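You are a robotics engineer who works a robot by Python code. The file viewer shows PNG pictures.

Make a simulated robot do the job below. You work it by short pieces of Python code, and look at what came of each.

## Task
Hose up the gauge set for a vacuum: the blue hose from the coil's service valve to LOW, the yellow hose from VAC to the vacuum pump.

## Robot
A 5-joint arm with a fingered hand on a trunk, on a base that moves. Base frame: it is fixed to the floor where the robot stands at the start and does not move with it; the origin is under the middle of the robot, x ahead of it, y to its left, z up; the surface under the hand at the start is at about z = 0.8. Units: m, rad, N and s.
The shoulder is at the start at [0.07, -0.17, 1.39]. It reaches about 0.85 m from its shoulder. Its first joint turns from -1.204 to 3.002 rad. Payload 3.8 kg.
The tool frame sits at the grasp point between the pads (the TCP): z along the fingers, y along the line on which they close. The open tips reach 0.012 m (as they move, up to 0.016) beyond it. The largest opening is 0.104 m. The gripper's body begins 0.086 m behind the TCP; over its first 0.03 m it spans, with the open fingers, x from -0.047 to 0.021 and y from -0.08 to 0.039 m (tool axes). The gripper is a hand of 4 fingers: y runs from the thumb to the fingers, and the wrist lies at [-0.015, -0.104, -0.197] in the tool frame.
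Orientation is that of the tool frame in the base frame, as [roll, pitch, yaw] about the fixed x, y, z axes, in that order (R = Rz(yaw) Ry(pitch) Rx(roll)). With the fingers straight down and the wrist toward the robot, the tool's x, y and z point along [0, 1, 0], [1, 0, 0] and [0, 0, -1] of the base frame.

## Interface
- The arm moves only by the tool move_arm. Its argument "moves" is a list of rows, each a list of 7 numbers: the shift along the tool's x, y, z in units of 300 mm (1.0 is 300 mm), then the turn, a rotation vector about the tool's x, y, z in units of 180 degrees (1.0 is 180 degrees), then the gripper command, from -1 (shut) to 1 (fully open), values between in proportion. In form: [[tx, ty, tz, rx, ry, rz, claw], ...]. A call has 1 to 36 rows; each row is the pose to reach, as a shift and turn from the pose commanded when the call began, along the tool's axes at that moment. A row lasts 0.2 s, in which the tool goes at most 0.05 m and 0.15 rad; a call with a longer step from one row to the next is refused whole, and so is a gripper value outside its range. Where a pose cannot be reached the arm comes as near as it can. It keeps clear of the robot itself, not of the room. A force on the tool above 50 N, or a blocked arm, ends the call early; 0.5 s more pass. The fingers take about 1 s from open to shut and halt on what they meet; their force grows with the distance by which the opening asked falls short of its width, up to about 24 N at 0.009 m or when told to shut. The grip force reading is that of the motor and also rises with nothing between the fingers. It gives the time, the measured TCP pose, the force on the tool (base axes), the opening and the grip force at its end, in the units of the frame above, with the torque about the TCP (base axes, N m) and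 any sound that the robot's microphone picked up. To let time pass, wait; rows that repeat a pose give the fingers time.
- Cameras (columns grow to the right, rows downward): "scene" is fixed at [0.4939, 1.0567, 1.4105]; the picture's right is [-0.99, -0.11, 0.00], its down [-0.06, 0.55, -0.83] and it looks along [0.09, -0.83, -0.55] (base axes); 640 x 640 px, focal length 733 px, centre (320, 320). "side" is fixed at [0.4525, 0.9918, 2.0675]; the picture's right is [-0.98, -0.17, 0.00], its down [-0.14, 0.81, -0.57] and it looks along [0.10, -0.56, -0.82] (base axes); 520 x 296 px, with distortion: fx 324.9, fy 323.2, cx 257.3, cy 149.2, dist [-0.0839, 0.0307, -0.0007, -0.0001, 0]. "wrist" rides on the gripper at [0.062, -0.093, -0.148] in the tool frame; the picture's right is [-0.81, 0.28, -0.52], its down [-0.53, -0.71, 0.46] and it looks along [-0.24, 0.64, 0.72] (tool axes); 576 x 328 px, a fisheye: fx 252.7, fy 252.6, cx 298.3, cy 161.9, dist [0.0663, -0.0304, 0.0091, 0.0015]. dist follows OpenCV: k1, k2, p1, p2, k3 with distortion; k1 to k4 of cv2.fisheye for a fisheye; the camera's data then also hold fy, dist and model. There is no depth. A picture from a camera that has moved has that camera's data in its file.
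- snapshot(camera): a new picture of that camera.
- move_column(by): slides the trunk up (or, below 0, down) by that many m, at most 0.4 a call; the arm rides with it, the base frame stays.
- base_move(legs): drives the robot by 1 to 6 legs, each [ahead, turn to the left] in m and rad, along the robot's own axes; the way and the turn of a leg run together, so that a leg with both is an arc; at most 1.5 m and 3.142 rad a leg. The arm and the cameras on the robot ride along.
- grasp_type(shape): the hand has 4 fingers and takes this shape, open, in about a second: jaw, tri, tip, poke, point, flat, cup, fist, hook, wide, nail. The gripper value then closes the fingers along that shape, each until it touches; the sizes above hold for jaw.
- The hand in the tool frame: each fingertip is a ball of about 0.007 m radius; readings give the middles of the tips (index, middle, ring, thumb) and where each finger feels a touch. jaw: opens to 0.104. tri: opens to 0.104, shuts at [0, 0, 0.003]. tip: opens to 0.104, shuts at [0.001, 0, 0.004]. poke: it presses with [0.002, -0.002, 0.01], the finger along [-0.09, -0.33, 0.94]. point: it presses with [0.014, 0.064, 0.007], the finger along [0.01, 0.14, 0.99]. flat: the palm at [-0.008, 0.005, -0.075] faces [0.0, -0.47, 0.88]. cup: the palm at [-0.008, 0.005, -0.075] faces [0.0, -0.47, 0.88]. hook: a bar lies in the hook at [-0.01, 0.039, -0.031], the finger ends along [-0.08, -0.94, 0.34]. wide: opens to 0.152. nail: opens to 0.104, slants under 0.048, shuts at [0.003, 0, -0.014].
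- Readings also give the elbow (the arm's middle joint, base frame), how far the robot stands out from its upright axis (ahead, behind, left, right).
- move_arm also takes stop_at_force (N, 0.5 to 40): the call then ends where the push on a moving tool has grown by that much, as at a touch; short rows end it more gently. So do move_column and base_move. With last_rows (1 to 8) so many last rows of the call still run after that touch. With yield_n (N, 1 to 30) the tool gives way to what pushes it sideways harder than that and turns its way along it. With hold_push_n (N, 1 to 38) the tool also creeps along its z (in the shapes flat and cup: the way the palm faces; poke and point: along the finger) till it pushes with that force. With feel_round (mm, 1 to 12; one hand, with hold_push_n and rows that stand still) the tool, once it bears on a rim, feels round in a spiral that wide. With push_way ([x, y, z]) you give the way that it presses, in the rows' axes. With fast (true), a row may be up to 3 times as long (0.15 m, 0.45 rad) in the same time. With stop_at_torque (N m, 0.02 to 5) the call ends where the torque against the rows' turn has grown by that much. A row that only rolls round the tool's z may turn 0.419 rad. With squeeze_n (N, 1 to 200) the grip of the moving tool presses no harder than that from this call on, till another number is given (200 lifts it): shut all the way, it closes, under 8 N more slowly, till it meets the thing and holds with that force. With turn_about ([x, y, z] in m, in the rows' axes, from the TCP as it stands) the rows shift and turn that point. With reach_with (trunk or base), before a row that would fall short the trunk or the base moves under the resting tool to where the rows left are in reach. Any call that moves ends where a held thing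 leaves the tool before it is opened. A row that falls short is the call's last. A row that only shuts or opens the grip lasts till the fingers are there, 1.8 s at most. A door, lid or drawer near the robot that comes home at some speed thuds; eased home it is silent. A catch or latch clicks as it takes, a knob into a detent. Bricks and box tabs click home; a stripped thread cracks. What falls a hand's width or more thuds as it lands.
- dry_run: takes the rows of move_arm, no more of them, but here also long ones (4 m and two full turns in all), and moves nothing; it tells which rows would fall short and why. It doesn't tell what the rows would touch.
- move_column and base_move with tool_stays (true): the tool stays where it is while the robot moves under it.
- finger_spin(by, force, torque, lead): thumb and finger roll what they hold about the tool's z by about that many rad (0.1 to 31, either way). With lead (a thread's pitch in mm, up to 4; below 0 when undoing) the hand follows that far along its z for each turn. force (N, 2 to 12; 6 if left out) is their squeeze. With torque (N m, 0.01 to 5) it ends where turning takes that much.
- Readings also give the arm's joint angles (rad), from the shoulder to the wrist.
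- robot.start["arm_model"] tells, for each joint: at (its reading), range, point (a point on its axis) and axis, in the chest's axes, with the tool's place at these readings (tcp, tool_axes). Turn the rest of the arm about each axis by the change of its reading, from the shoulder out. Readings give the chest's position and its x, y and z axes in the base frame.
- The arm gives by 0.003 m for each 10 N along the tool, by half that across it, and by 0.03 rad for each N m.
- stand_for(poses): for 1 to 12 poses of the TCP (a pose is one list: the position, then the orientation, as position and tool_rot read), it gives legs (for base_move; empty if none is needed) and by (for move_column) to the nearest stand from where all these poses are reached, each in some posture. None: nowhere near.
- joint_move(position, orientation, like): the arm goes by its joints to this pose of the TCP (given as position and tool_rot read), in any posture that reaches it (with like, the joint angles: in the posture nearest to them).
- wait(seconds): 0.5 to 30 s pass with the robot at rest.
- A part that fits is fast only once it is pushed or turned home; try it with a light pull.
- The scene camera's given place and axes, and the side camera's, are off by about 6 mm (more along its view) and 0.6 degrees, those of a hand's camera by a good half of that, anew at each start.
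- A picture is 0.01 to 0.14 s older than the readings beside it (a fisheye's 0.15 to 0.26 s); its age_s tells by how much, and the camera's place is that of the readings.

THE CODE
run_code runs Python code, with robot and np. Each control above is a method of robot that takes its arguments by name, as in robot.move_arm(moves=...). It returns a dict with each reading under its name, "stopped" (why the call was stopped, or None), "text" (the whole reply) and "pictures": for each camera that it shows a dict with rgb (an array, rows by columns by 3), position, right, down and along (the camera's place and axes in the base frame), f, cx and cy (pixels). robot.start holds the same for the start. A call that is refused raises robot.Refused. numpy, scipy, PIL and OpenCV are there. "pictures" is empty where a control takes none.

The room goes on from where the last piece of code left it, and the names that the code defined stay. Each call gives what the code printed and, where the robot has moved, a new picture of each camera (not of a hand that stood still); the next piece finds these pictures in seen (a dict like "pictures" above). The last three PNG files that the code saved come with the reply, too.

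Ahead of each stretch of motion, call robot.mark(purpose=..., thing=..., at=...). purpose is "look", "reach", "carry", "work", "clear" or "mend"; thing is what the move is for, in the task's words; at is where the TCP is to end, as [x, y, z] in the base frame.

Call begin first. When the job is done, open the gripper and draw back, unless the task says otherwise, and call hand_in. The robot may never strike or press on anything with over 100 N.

Request:
begin()

```text
The code runs in /workdir/runs/start0.
t: 0.0
position: [0.4671, -0.3947, 1.0285]
tool_rot: [3.141, 0.0, 1.57]
force: [-0.4, -0.3, 0.4]
moment: [-0.02, 0.01, 0.02]
gripper_width: 0.1036
gripper_force: 0.0
shape: jaw
fingertips: [[0.006, 0.0579, 0.0024], [-0.0113, 0.0588, 0.0041], [-0.0277, 0.0597, -0.0001], [-0.0006, -0.0591, 0.0014]]
joint angles: [-0.925, 2.08, 0.0, 1.899, 0.0, -0.328, 2.08]
elbow: [0.2202, -0.4672, 1.4665]
trunk travel left (down, up): [-0.842, 0.098]
robot x, y, heading: [0.0, 0.0041, 0.002]
stands out: [0.543, 0.272, 0.309, 0.54]
chest position: [0.0005, 0.0003, 1.3888]
chest axes: [[1.0, 0.0, 0.0], [0.0, 1.0, 0.0003], [0.0, -0.0003, 1.0]]
at 0 s; pictures: scene, wrist, side
```

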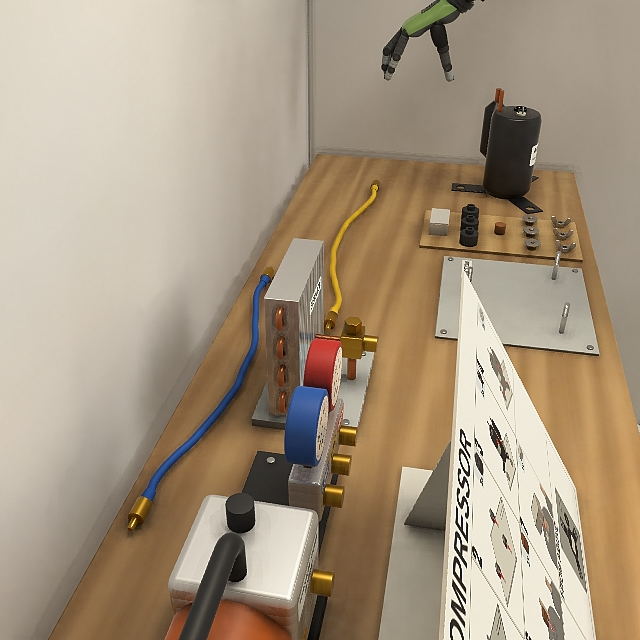

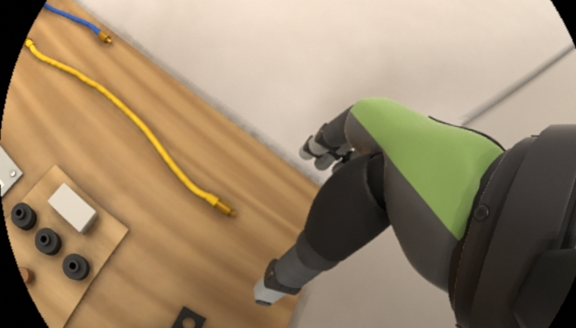

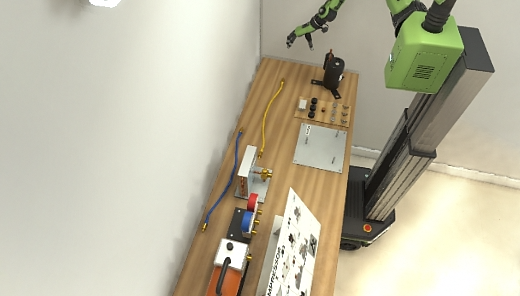

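```python
import numpy as np, cv2
from PIL import Image
st=robot.start
print(st.keys())
for k,v in st['pictures'].items():
    print(k,{a:(b if a!='rgb' else b.shape) for a,b in v.items()})
print(st['arm_model'])
def crop(p,box,s,name):
    im=Image.fromarray(p['rgb']).crop(box); im=im.resize((int(im.width*s),int(im.height*s)),Image.LANCZOS); im.save(name)
P0=st['pictures']
crop(P0['scene'],(100,220,420,640),3,'a.png')
crop(P0['side'],(170,40,400,296),5,'b.png')
crop(P0['wrist'],(0,0,576,328),2.5,'c.png')
```

```text
dict_keys(['stopped', 'text', 't', 'position', 'tool_rot', 'force', 'moment', 'gripper_width', 'gripper_force', 'shape', 'fingertips', 'joint angles', 'elbow', 'trunk travel left (down, up)', 'robot x, y, heading', 'stands out', 'chest position', 'chest axes', 'pictures', 'arm_model'])
scene {'position': array([0.4939, 1.0567, 1.4105]), 'right': array([-0.9943, -0.1063,  0.    ]), 'down': array([-0.0586,  0.5483, -0.8342]), 'along': array([ 0.0887, -0.8295, -0.5515]), 'f': 733.1, 'cx': 320.0, 'cy': 320.0, 'age_s': 0.053, 'rgb': (640, 640, 3)}
wrist {'position': array([ 0.3743, -0.3328,  1.177 ]), 'right': array([ 0.2745, -0.8106,  0.5174]), 'down': array([-0.7126, -0.5327, -0.4565]), 'along': array([ 0.6456, -0.2434, -0.7238]), 'f': 252.7, 'cx': 298.3, 'cy': 161.9, 'fy': 252.6, 'dist': array([ 0.0663, -0.0304,  0.0091,  0.0015]), 'model': 'fisheye', 'age_s': 0.204, 'rgb': (328, 576, 3)}
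side {'position': array([0.4525, 0.9918, 2.0675]), 'right': array([-0.985 , -0.1725,  0.    ]), 'down': array([-0.1417,  0.8089, -0.5706]), 'along': array([ 0.0985, -0.5621, -0.8212]), 'f': 324.9, 'cx': 257.3, 'cy': 149.2, 'fy': 323.2, 'dist': array([-0.0839,  0.0307, -0.0007, -0.0001,  0.    ]), 'model': 'radial', 'age_s': 0.063, 'rgb': (296, 520, 3)}
{'at': [-0.92485, 2.08113, 0.0, 1.89927, 0.0, -0.3283, 2.08131], 'range': [[-1.15192, 2.96706], [-0.40143, 2.56563], [0.0, 0.0], [0.03491, 2.51327], [0.0, 0.0], [-2.00713, 2.00713], [-3.00197, 3.00197]], 'point': [[0.0699, -0.1001, 0.0001], [0.0699, -0.1692, 0.0001], [0.1097, -0.2581, 0.0301], [0.2202, -0.4654, 0.0764], [0.2772, -0.4644, -0.0002], [0.3628, -0.4102, -0.1642], [0.3959, -0.4102, -0.2081]], 'axis': [[0.0, -1.0, 0.0003], [-0.602, 0.0002, 0.7985], [0.0, 0.0, 0.0], [0.6967, 0.4887, 0.5252], [0.0, 0.0, 0.0], [0.6967, 0.4887, 0.5252], [0.602, -0.0001, -0.7985]], 'slides': [False, False, False, False, False, False, False], 'tcp': [0.4673, -0.3952, -0.3614], 'tool_axes': [[0.0, 1.0, -0.0001], [1.0, 0.0, 0.0002], [0.0002, -0.0001, -1.0]]}
at 0 s; pictures: a.png, b.png, c.png
```

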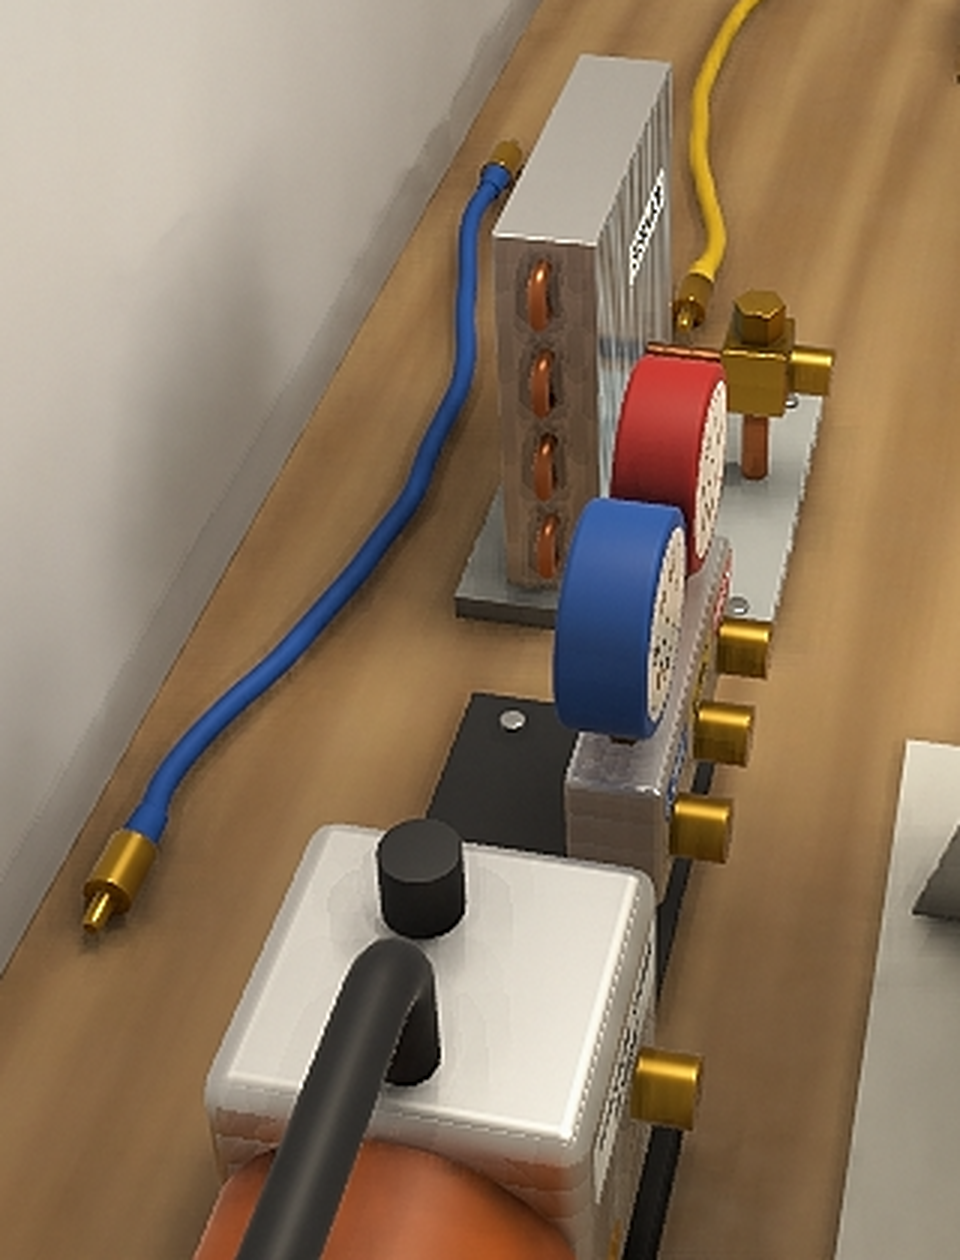

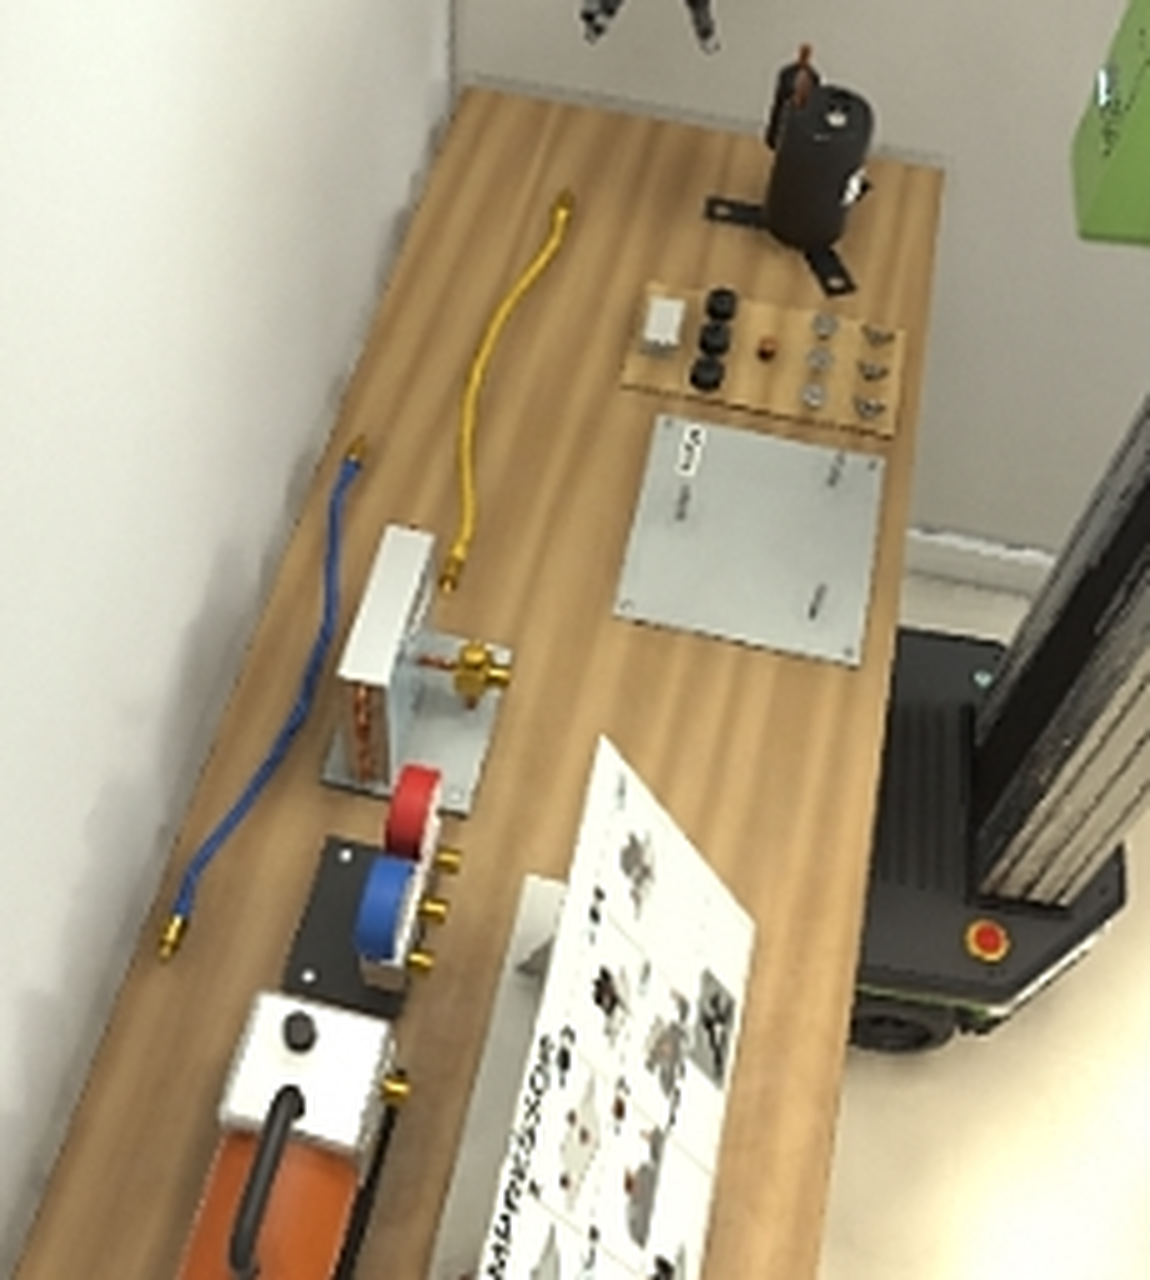

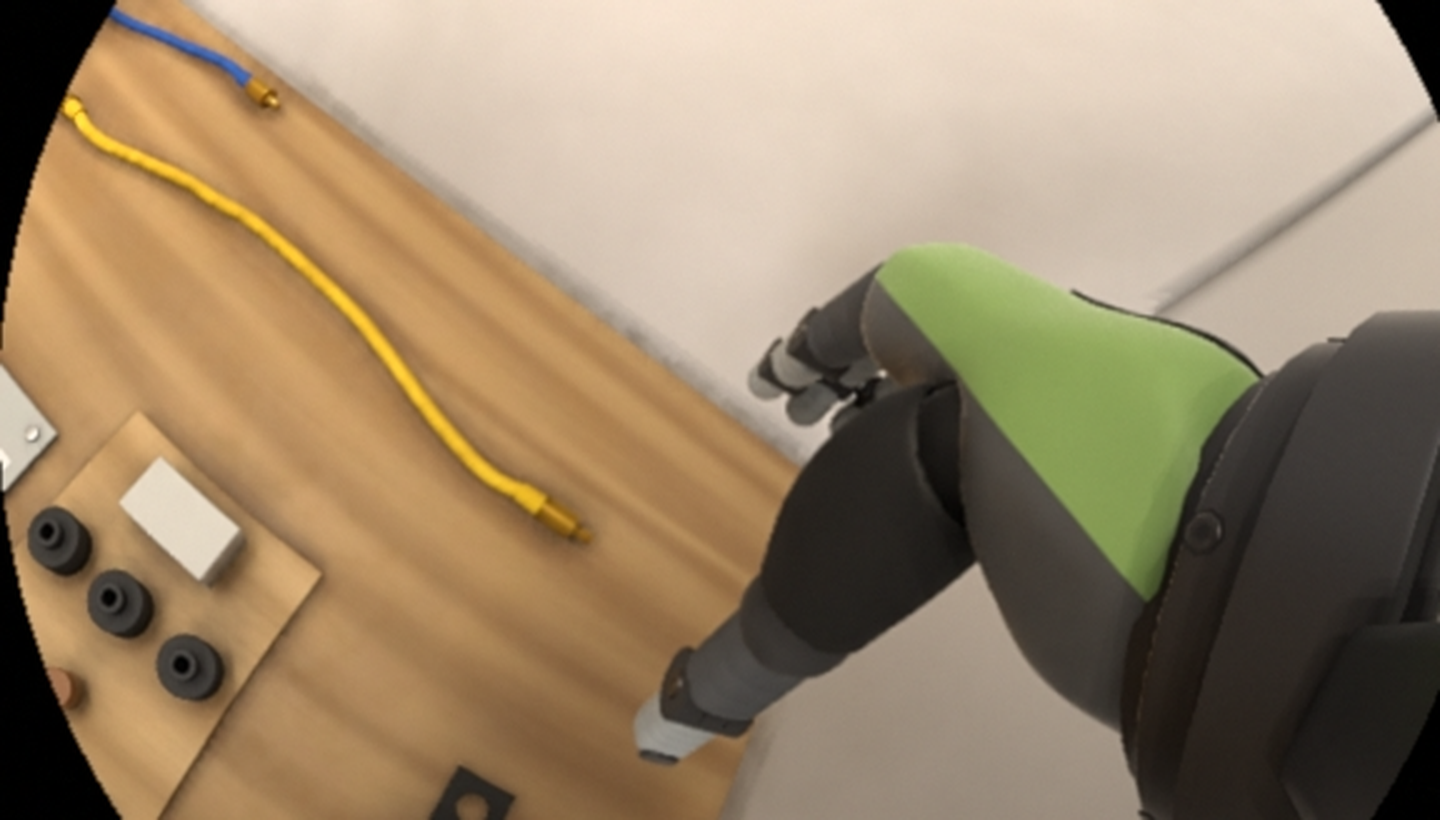

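```python
from scipy.spatial.transform import Rotation as Rot
from scipy.optimize import least_squares
def camR(p): return np.array([p['right'],p['down'],p['along']]).T
def ray(p,u,v):
    K=np.array([[p['f'],0,p['cx']],[0,p.get('fy',p['f']),p['cy']],[0,0,1.]])
    pt=np.array([[[u,v]]],float)
    m=p.get('model')
    if m=='fisheye': n=cv2.fisheye.undistortPoints(pt,K,np.array(p['dist'],float).reshape(4,1))[0,0]
    elif m=='radial': n=cv2.undistortPoints(pt,K,np.array(p['dist'],float))[0,0]
    else: n=np.array([(u-p['cx'])/p['f'],(v-p['cy'])/p['f']])
    d=camR(p)@np.array([n[0],n[1],1.]); return np.array(p['position']),d/np.linalg.norm(d)
def proj(p,X):
    X=np.atleast_2d(np.array(X,float)); c=(X-p['position'])@camR(p)
    fx=p['f'];fy=p.get('fy',fx); m=p.get('model')
    if m=='fisheye':
        r=np.hypot(c[:,0],c[:,1]); th=np.arctan2(r,c[:,2]); k=p['dist']
        td=th*(1+k[0]*th**2+k[1]*th**4+k[2]*th**6+k[3]*th**8)
        x=c[:,0]/r*td;y=c[:,1]/r*td
    else:
        x=c[:,0]/c[:,2];y=c[:,1]/c[:,2]
        if m=='radial':
            k1,k2,p1,p2,k3=p['dist'];r2=x*x+y*y;s=1+k1*r2+k2*r2*r2+k3*r2**3
            x,y=x*s+2*p1*x*y+p2*(r2+2*x*x),y*s+p1*(r2+2*y*y)+2*p2*x*y
    return np.c_[fx*x+p['cx'],fy*y+p['cy']].squeeze()
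def onz(p,u,v,z):
    o,d=ray(p,u,v); return o+d*(z-o[2])/d[2]
def tri(obs):
    A=np.zeros((3,3));b=np.zeros(3)
    for p,u,v in obs:
        o,d=ray(p,u,v);M=np.eye(3)-np.outer(d,d);A+=M;b+=M@o
    X=np.linalg.solve(A,b)
    return X,[np.round(proj(p,X)-[u,v],1) for p,u,v in obs]
def zoom(p,box,s,name,step=10,pts=None):
    x0,y0,x1,y1=box
    im=cv2.resize(np.ascontiguousarray(p['rgb'][y0:y1,x0:x1]),None,fx=s,fy=s,interpolation=cv2.INTER_CUBIC)
    for x in range((x0//step+1)*step,x1,step):
        X=int((x-x0+.5)*s);cv2.line(im,(X,0),(X,8),(255,0,255),1);cv2.putText(im,str(x),(X-12,20),0,.4,(255,0,255),1)
    for y in range((y0//step+1)*step,y1,step):
        Y=int((y-y0+.5)*s);cv2.line(im,(0,Y),(8,Y),(255,0,255),1);cv2.putText(im,str(y),(10,Y+4),0,.4,(255,0,255),1)
    if pts is not None:
        for q in np.atleast_2d(pts):
            cv2.circle(im,(int((q[0]-x0+.5)*s),int((q[1]-y0+.5)*s)),2,(0,255,0),-1)
    Image.fromarray(im).save(name)
np.set_printoptions(precision=4,suppress=True,linewidth=150)
zoom(P0['scene'],(300,295,400,395),10,'a.png')
zoom(P0['scene'],(280,410,380,610),6,'b.png')
zoom(P0['side'],(195,140,295,280),9,'c.png')
```

```text
at 0 s; pictures: a.png, b.png, c.png
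```

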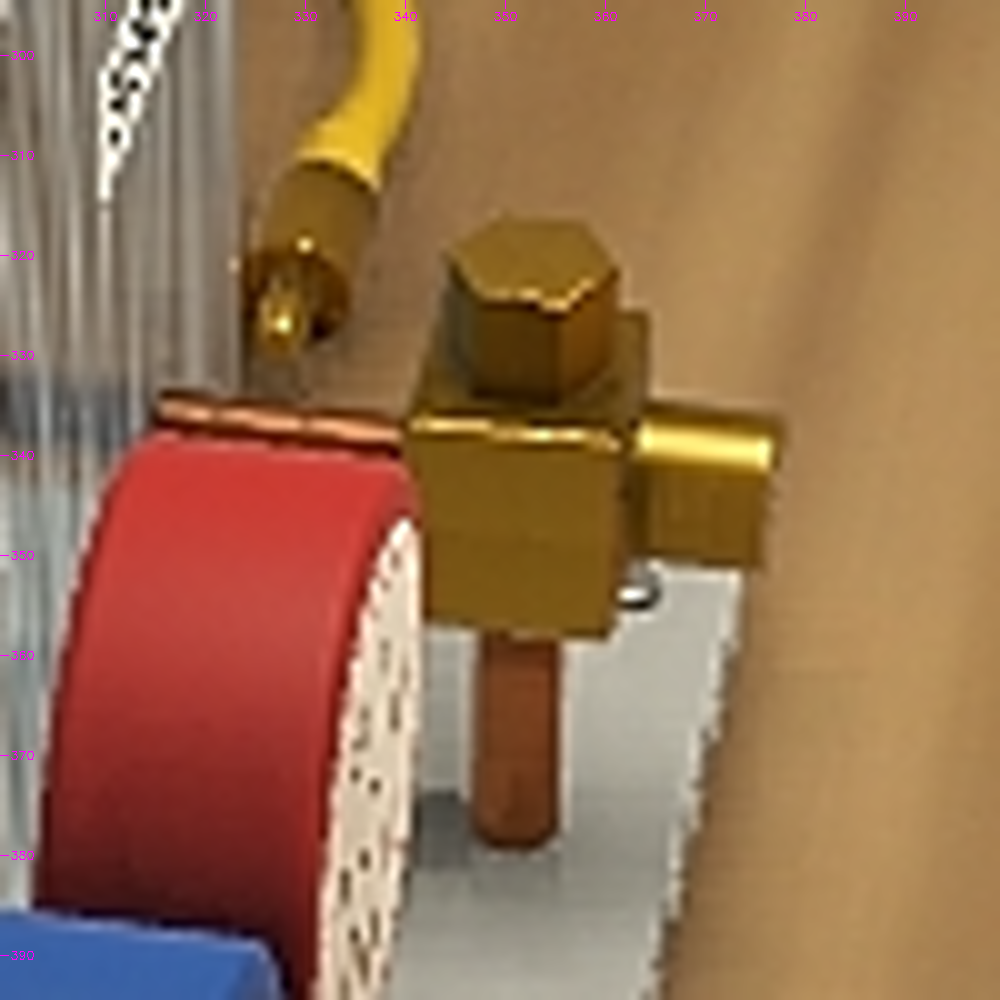

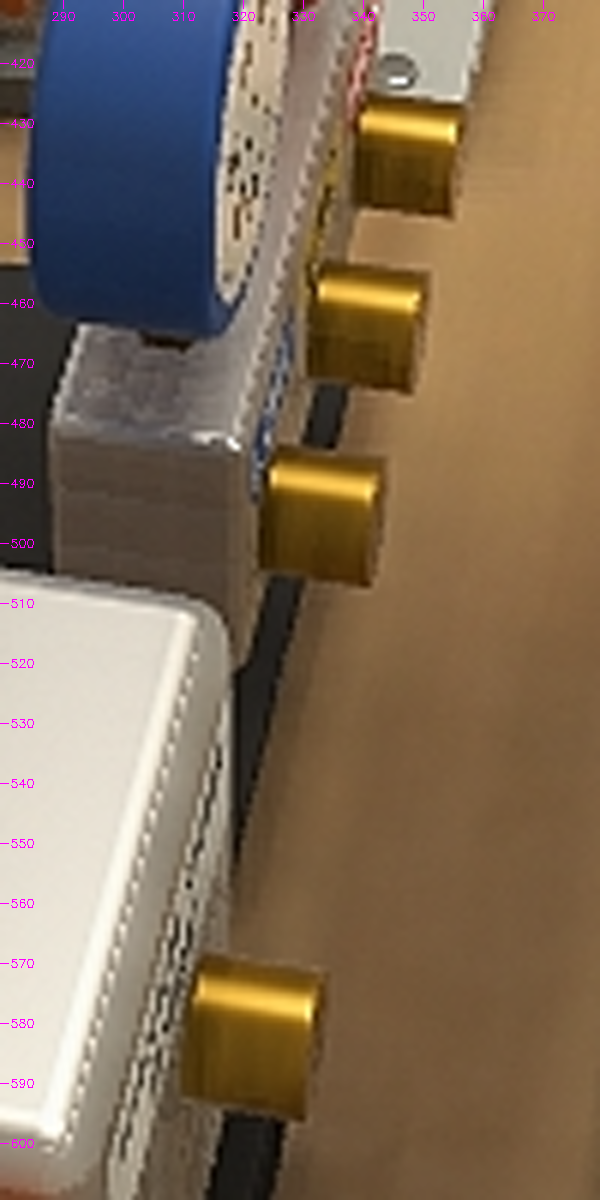

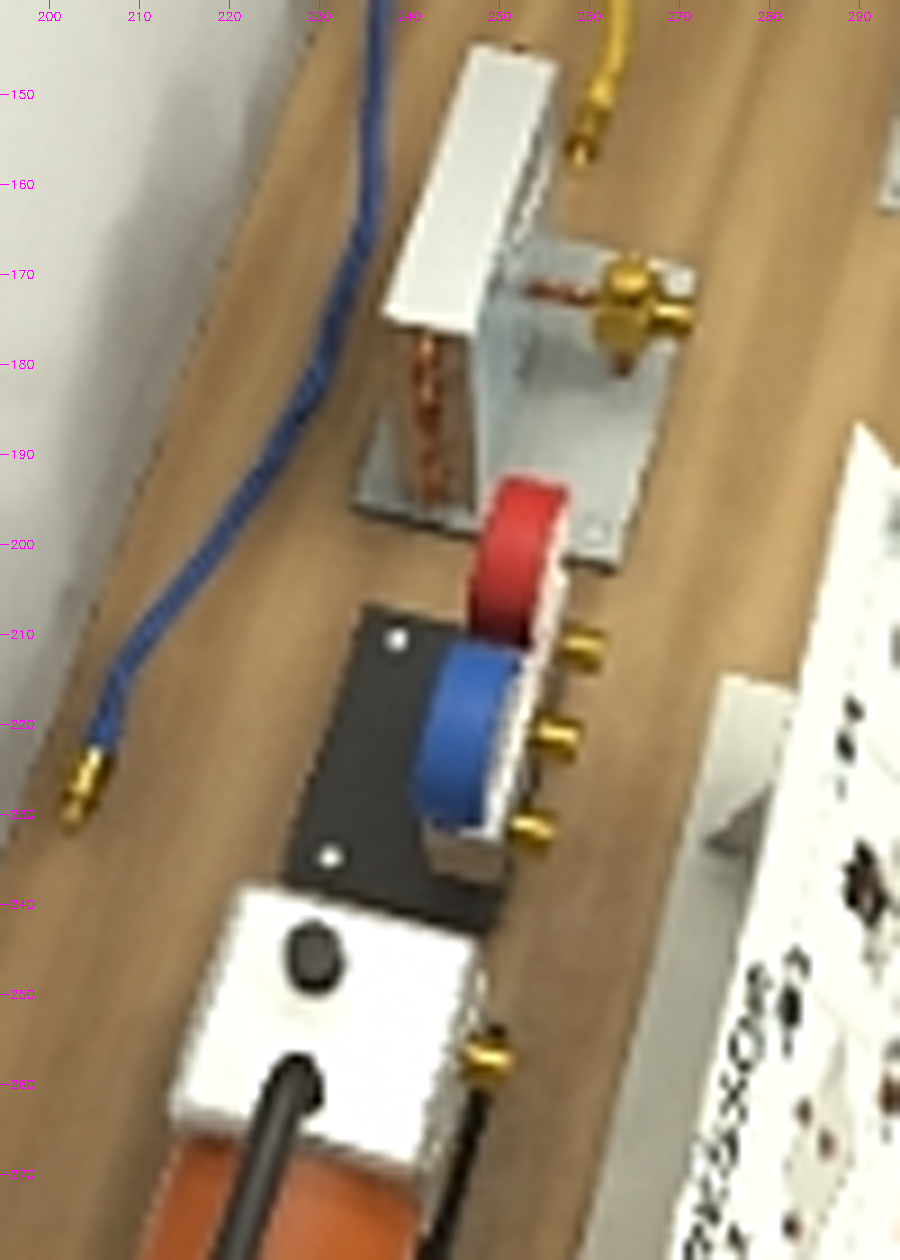

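```python
S=P0['scene'];D=P0['side'];W=P0['wrist']
def T(n,s,d,w=None):
    obs=[]
    if s: obs.append((S,*s))
    if d: obs.append((D,*d))
    if w: obs.append((W,*w))
    X,r=tri(obs);print(n,X,r);return X
T('valve mouth',(376.7,343.3),(271.6,175))
T('HIGH',(355.7,436),(261.5,212))
T('VAC',(349.8,464.5),(258.7,221.6))
T('LOW',(342.5,496.7),(255.8,231.8))
T('pump',(332,583.5),(251,257.3))
T('coil top c1',(265.5,298.5),(237.5,174.3))
T('coil top c2',(298.5,301.5),(247,176))
T('coil top c3',(294,238.5),(247.2,144.5))
T('coil top c4',(323.5,241),(256.2,146.5))
T('board top corner',(462.5,260),(290.3,186.7))
T('board low corner',(577,488),(321,224.5))
T('board foot',(402,467),(275,214.6))
T('blue tip near',(130,529.5),(202.4,231.3))
T('blue nut rear',(146,499),(205.5,222.8))
T('yellow tip near',(327.6,328),(258.9,157.5))
T('yellow far nut',(375.5,186),(282.6,81.5),(224,209))
T('plate c',(435,338),(293,162.7))
T('plate c',(599,354),(342,172.6))
T('table corner',(316,154),(263,57.5))
T('table corner',(576,170),(358.5,74))
T('pump knob top',(240,503),(229.4,245))
T('compr top',(521,110),(337.5,63))
T('blue gauge top',(308,388),(247.5,214))
zoom(S,(110,480,170,545),14,'a.png')
zoom(S,(240,160,400,300),7,'b.png')
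zoom(W,(0,0,260,240),5,'c.png',step=20)
```

```text
valve mouth [0.5079 0.2982 0.8765] [array([-3.8, -0.5]), array([1.1, 0.2])]
HIGH [0.5223 0.4732 0.8777] [array([-4. , -0.6]), array([1. , 0.2])]
VAC [0.526  0.5142 0.8758] [array([-4.6, -0.7]), array([1.2, 0.2])]
LOW [0.53   0.556  0.8731] [array([-4.8, -0.7]), array([1.2, 0.2])]
pump [0.5306 0.6555 0.8723] [array([-4.9, -0.8]), array([1.1, 0.2])]
coil top c1 [0.6319 0.3801 0.9848] [array([-4.7, -0.3]), array([1.3, 0.1])]
coil top c2 [0.5948 0.381  0.9841] [array([-4.4, -0.3]), array([1.2, 0.1])]
coil top c3 [0.621  0.2349 0.9856] [array([-4.8, -0.4]), array([1.5, 0.1])]
coil top c4 [0.5829 0.2394 0.9865] [array([-4.8, -0.4]), array([1.4, 0.2])]
board top corner [0.4296 0.4554 1.0862] [array([-3. , -0.5]), array([0.8, 0.2])]
board low corner [0.2788 0.4611 0.8154] [array([-4. , -1.5]), array([0.9, 0.5])]
board foot [0.4695 0.4469 0.8119] [array([-3.7, -0.7]), array([1. , 0.3])]
blue tip near [0.7478 0.5677 0.8108] [array([-3.6,  0.4]), array([ 0.9, -0.1])]
blue nut rear [0.7416 0.533  0.8193] [array([-4.6,  0.4]), array([ 1.2, -0.1])]
yellow tip near [0.5821 0.1788 0.814 ] [array([-3.7, -0.4]), array([1.1, 0.2])]
yellow far nut [ 0.5387 -0.3683  0.7988] [array([-4. ,  2.3]), array([ 1.4, -1.2]), array([-2.2, -0.4])]
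plate c [0.4251 0.1753 0.8057] [array([-2.7, -0.5]), array([0.8, 0.2])]
plate c [0.1998 0.1933 0.8084] [array([-3.5, -1. ]), array([0.9, 0.4])]
table corner [ 0.6793 -0.5337  0.8058] [array([-2.7, -0.2]), array([1. , 0.1])]
table corner [ 0.118  -0.4748  0.8163] [array([-4.6, -0.8]), array([1.6, 0.6])]
pump knob top [0.6073 0.6488 0.9551] [array([-4.8, -0.1]), array([1.1, 0. ])]
compr top [ 0.2687 -0.3494  0.9785] [array([-3.3, -0.4]), array([1.1, 0.3])]
blue gauge top [0.5638 0.5386 0.9912] [array([-3.8, -0.3]), array([1. , 0.1])]
at 0 s; pictures: a.png, b.png, c.png
```

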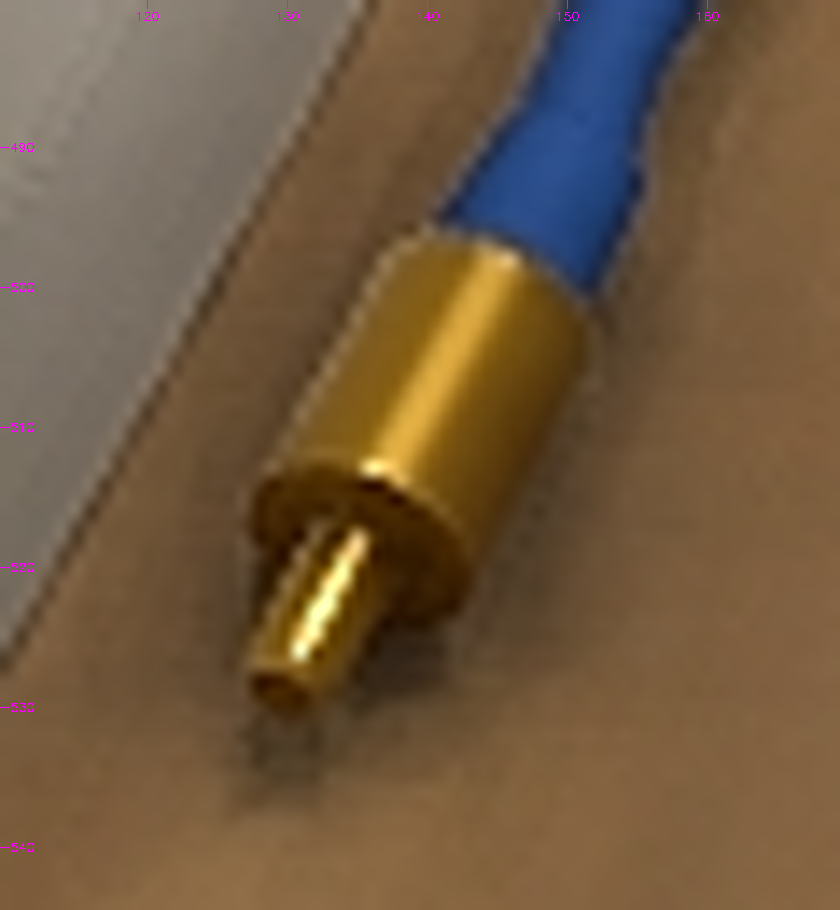

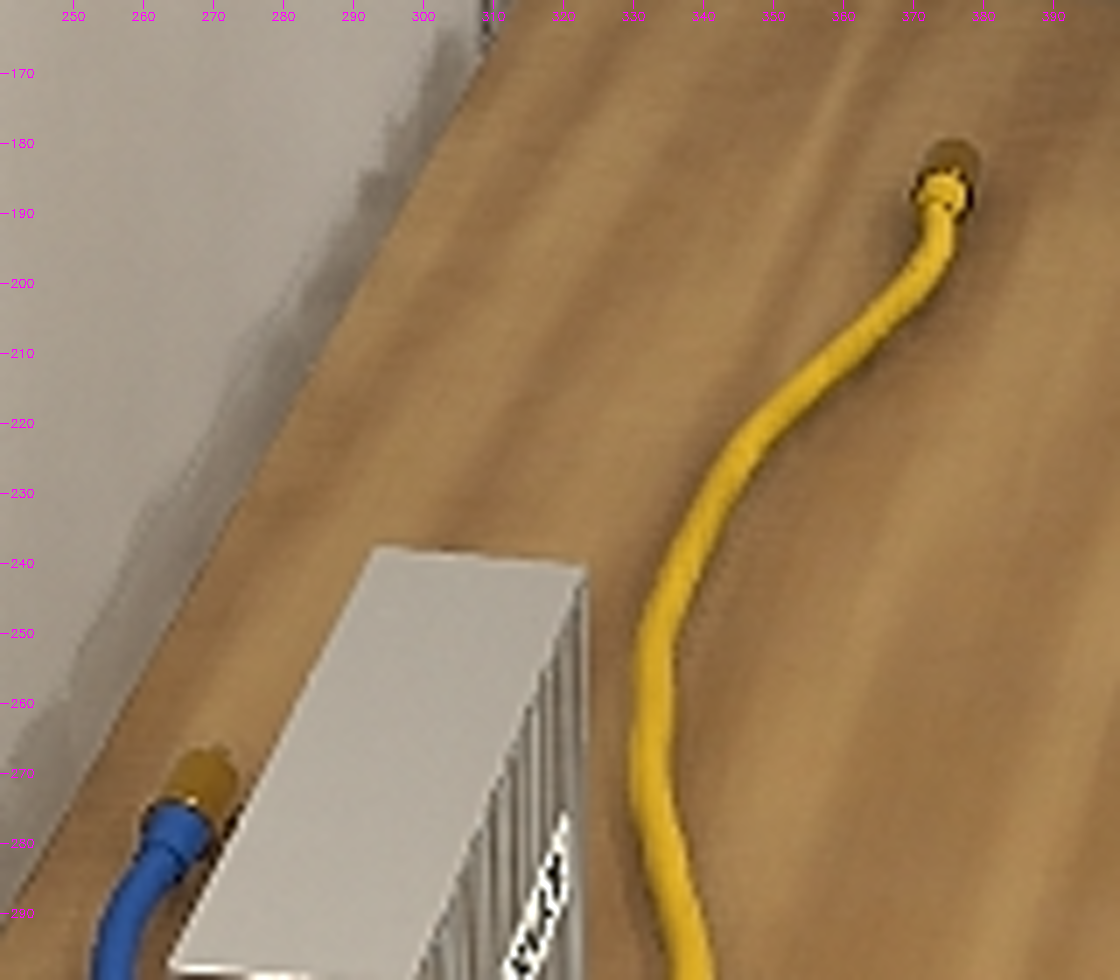

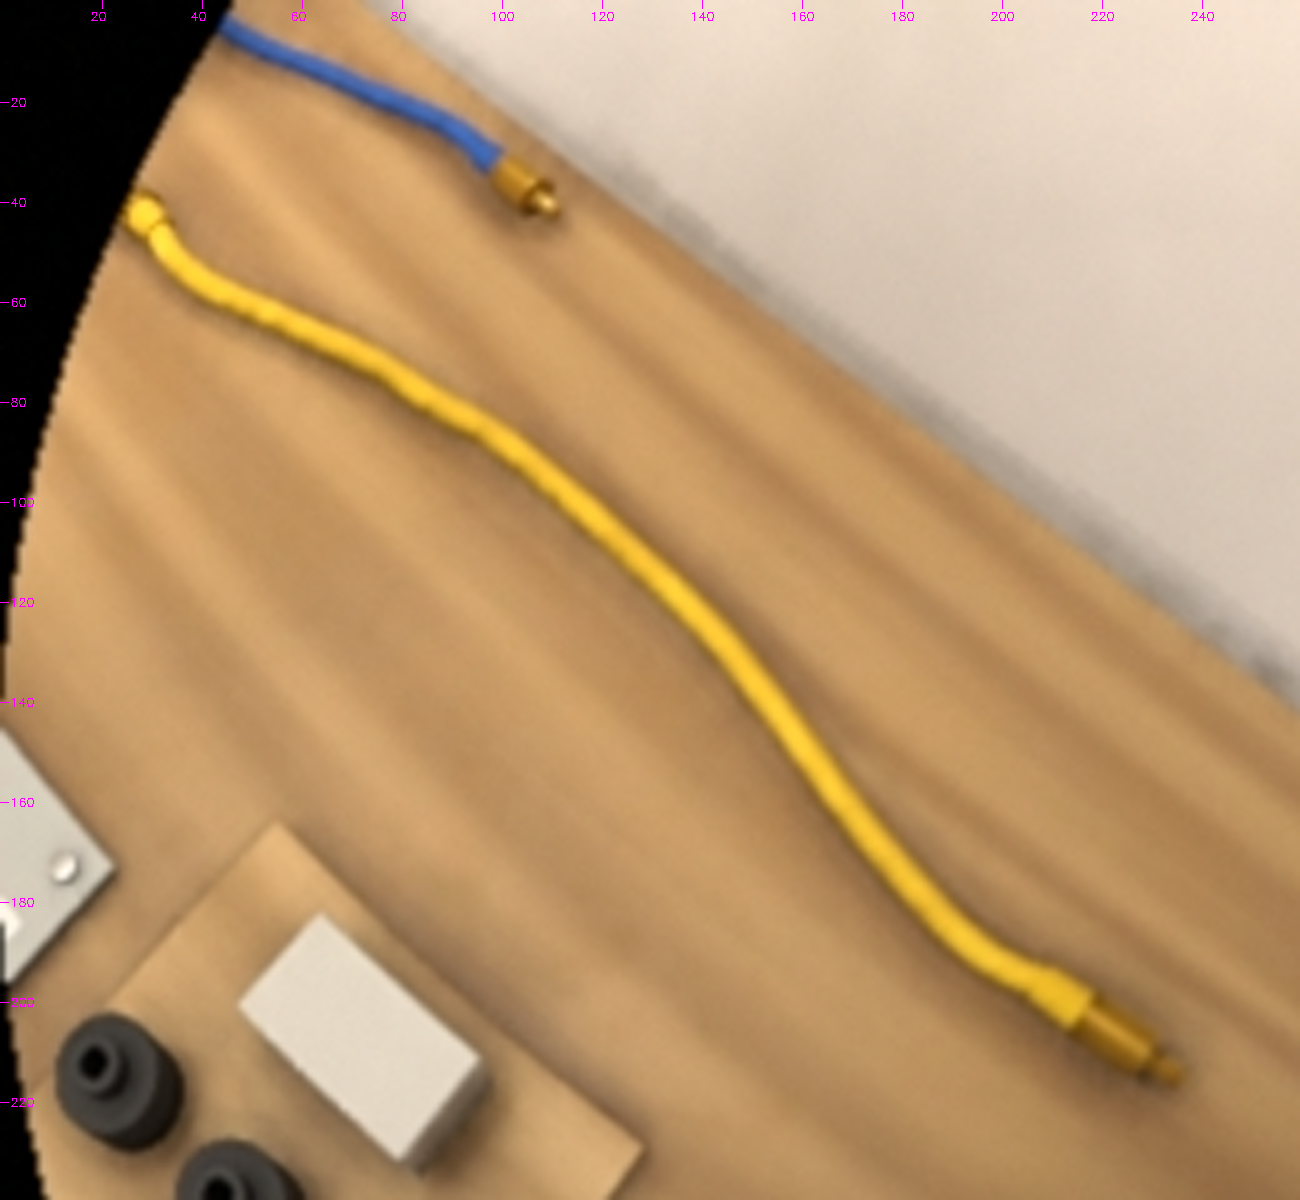

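```python
for r in ([0.5,0,0,0,0,0,1],[0,0.5,0,0,0,0,1],[0,0,0.5,0,0,0,1],[0,0,0,0,0,0.25,1],[0,0,0,0.1,0,0,1],[0,0,0,0,0.1,0,1],[1.5,0.7,0.6,0,0,0,1]):
    o=robot.dry_run(moves=[r]); print(r,o['text'] if isinstance(o,dict) else o); print()
print(o.keys())
o=robot.stand_for(poses=[[0.69,0.06,0.815,3.1416,0,1.57]]);print(o)
zoom(S,(360,0,520,120),7,'a.png')
zoom(D,(270,0,520,260),4,'b.png',step=20)
zoom(S,(370,240,640,640),3,'c.png',step=20)
```

```text
[0.5, 0, 0, 0, 0, 0, 1] would fall short: row 1 (row 1: the arm can't take that pose from this posture; short by 0.138 m and 0.0 rad; no clear posture reaches the last pose from here; with reach_with the robot looks for a place from which the rows are in reach)
fingertips at the last pose, as now bent (base frame): [[0.525, -0.239, 1.025], [0.526, -0.256, 1.024], [0.526, -0.273, 1.028], [0.408, -0.245, 1.026]]

[0, 0.5, 0, 0, 0, 0, 1] would fall short: row 1 (row 1: the arm can't take that pose from this posture; short by 0.147 m and 0.0 rad; no clear posture reaches the last pose from here; with reach_with the robot looks for a place from which the rows are in reach)
fingertips at the last pose, as now bent (base frame): [[0.675, -0.389, 1.025], [0.676, -0.406, 1.024], [0.676, -0.423, 1.028], [0.558, -0.395, 1.026]]

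[0, 0, 0.5, 0, 0, 0, 1] would fall short: row 1 (row 1: the arm can't take that pose from this posture; short by 0.149 m and 0.0 rad; the last pose is in reach with the trunk moved by -0.15 m; with reach_with the robot looks for a place from which the rows are in reach)
fingertips at the last pose, as now bent (base frame): [[0.525, -0.389, 0.875], [0.526, -0.406, 0.874], [0.526, -0.423, 0.878], [0.408, -0.395, 0.876]]

[0, 0, 0, 0, 0, 0.25, 1] would fall short: row 1 (row 1: the arm can't take that pose from this posture; short by 0.002 m and 0.733 rad; no clear posture reaches the last pose from here; with reach_with the robot looks for a place from which the rows are in reach)
fingertips at the last pose, as now bent (base frame): [[0.513, -0.432, 1.025], [0.501, -0.445, 1.024], [0.489, -0.457, 1.028], [0.426, -0.354, 1.026]]

[0, 0, 0, 0.1, 0, 0, 1] would fall short: row 1 (row 1: the arm can't take that pose from this posture; short by 0.002 m and 0.297 rad; no clear posture reaches the last pose from here; it does with the tool turned by [-0.349, -0.367, 0.122] rad about the base axes; with reach_with the robot looks for a place from which the rows are in reach)
fingertips at the last pose, as now bent (base frame): [[0.522, -0.389, 1.008], [0.522, -0.406, 1.006], [0.523, -0.423, 1.01], [0.411, -0.395, 1.045]]

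[0, 0, 0, 0, 0.1, 0, 1] would fall short: row 1 (row 1: the arm can't take that pose from this posture; short by 0.002 m and 0.262 rad; no clear posture reaches the last pose from here; with reach_with the robot looks for a place from which the rows are in reach)
fingertips at the last pose, as now bent (base frame): [[0.525, -0.389, 1.027], [0.526, -0.405, 1.021], [0.526, -0.422, 1.02], [0.408, -0.395, 1.027]]

[1.5, 0.7, 0.6, 0, 0, 0, 1] would fall short: row 1 (row 1: the arm can't take that pose from this posture; short by 0.526 m and 0.0 rad; no clear posture reaches the last pose from here; with reach_with the robot looks for a place from which the rows are in reach)
fingertips at the last pose, as now bent (base frame): [[0.735, 0.061, 0.846], [0.736, 0.044, 0.845], [0.736, 0.027, 0.849], [0.618, 0.055, 0.847]]

dict_keys(['stopped', 'text', 'would fall short', 'fingertips at the last pose, as now bent (base frame)', 'pictures'])
{'stopped': None, 'text': 'legs: [[0.0, 1.107], [0.1677, 0.0], [0.0, -0.845]]\nby: -0.1', 'legs': [[0.0, 1.107], [0.1677, 0.0], [0.0, -0.845]], 'by': -0.1, 'pictures': {}}
at 0 s; pictures: scene, wrist, side, a.png, b.png, c.png
```

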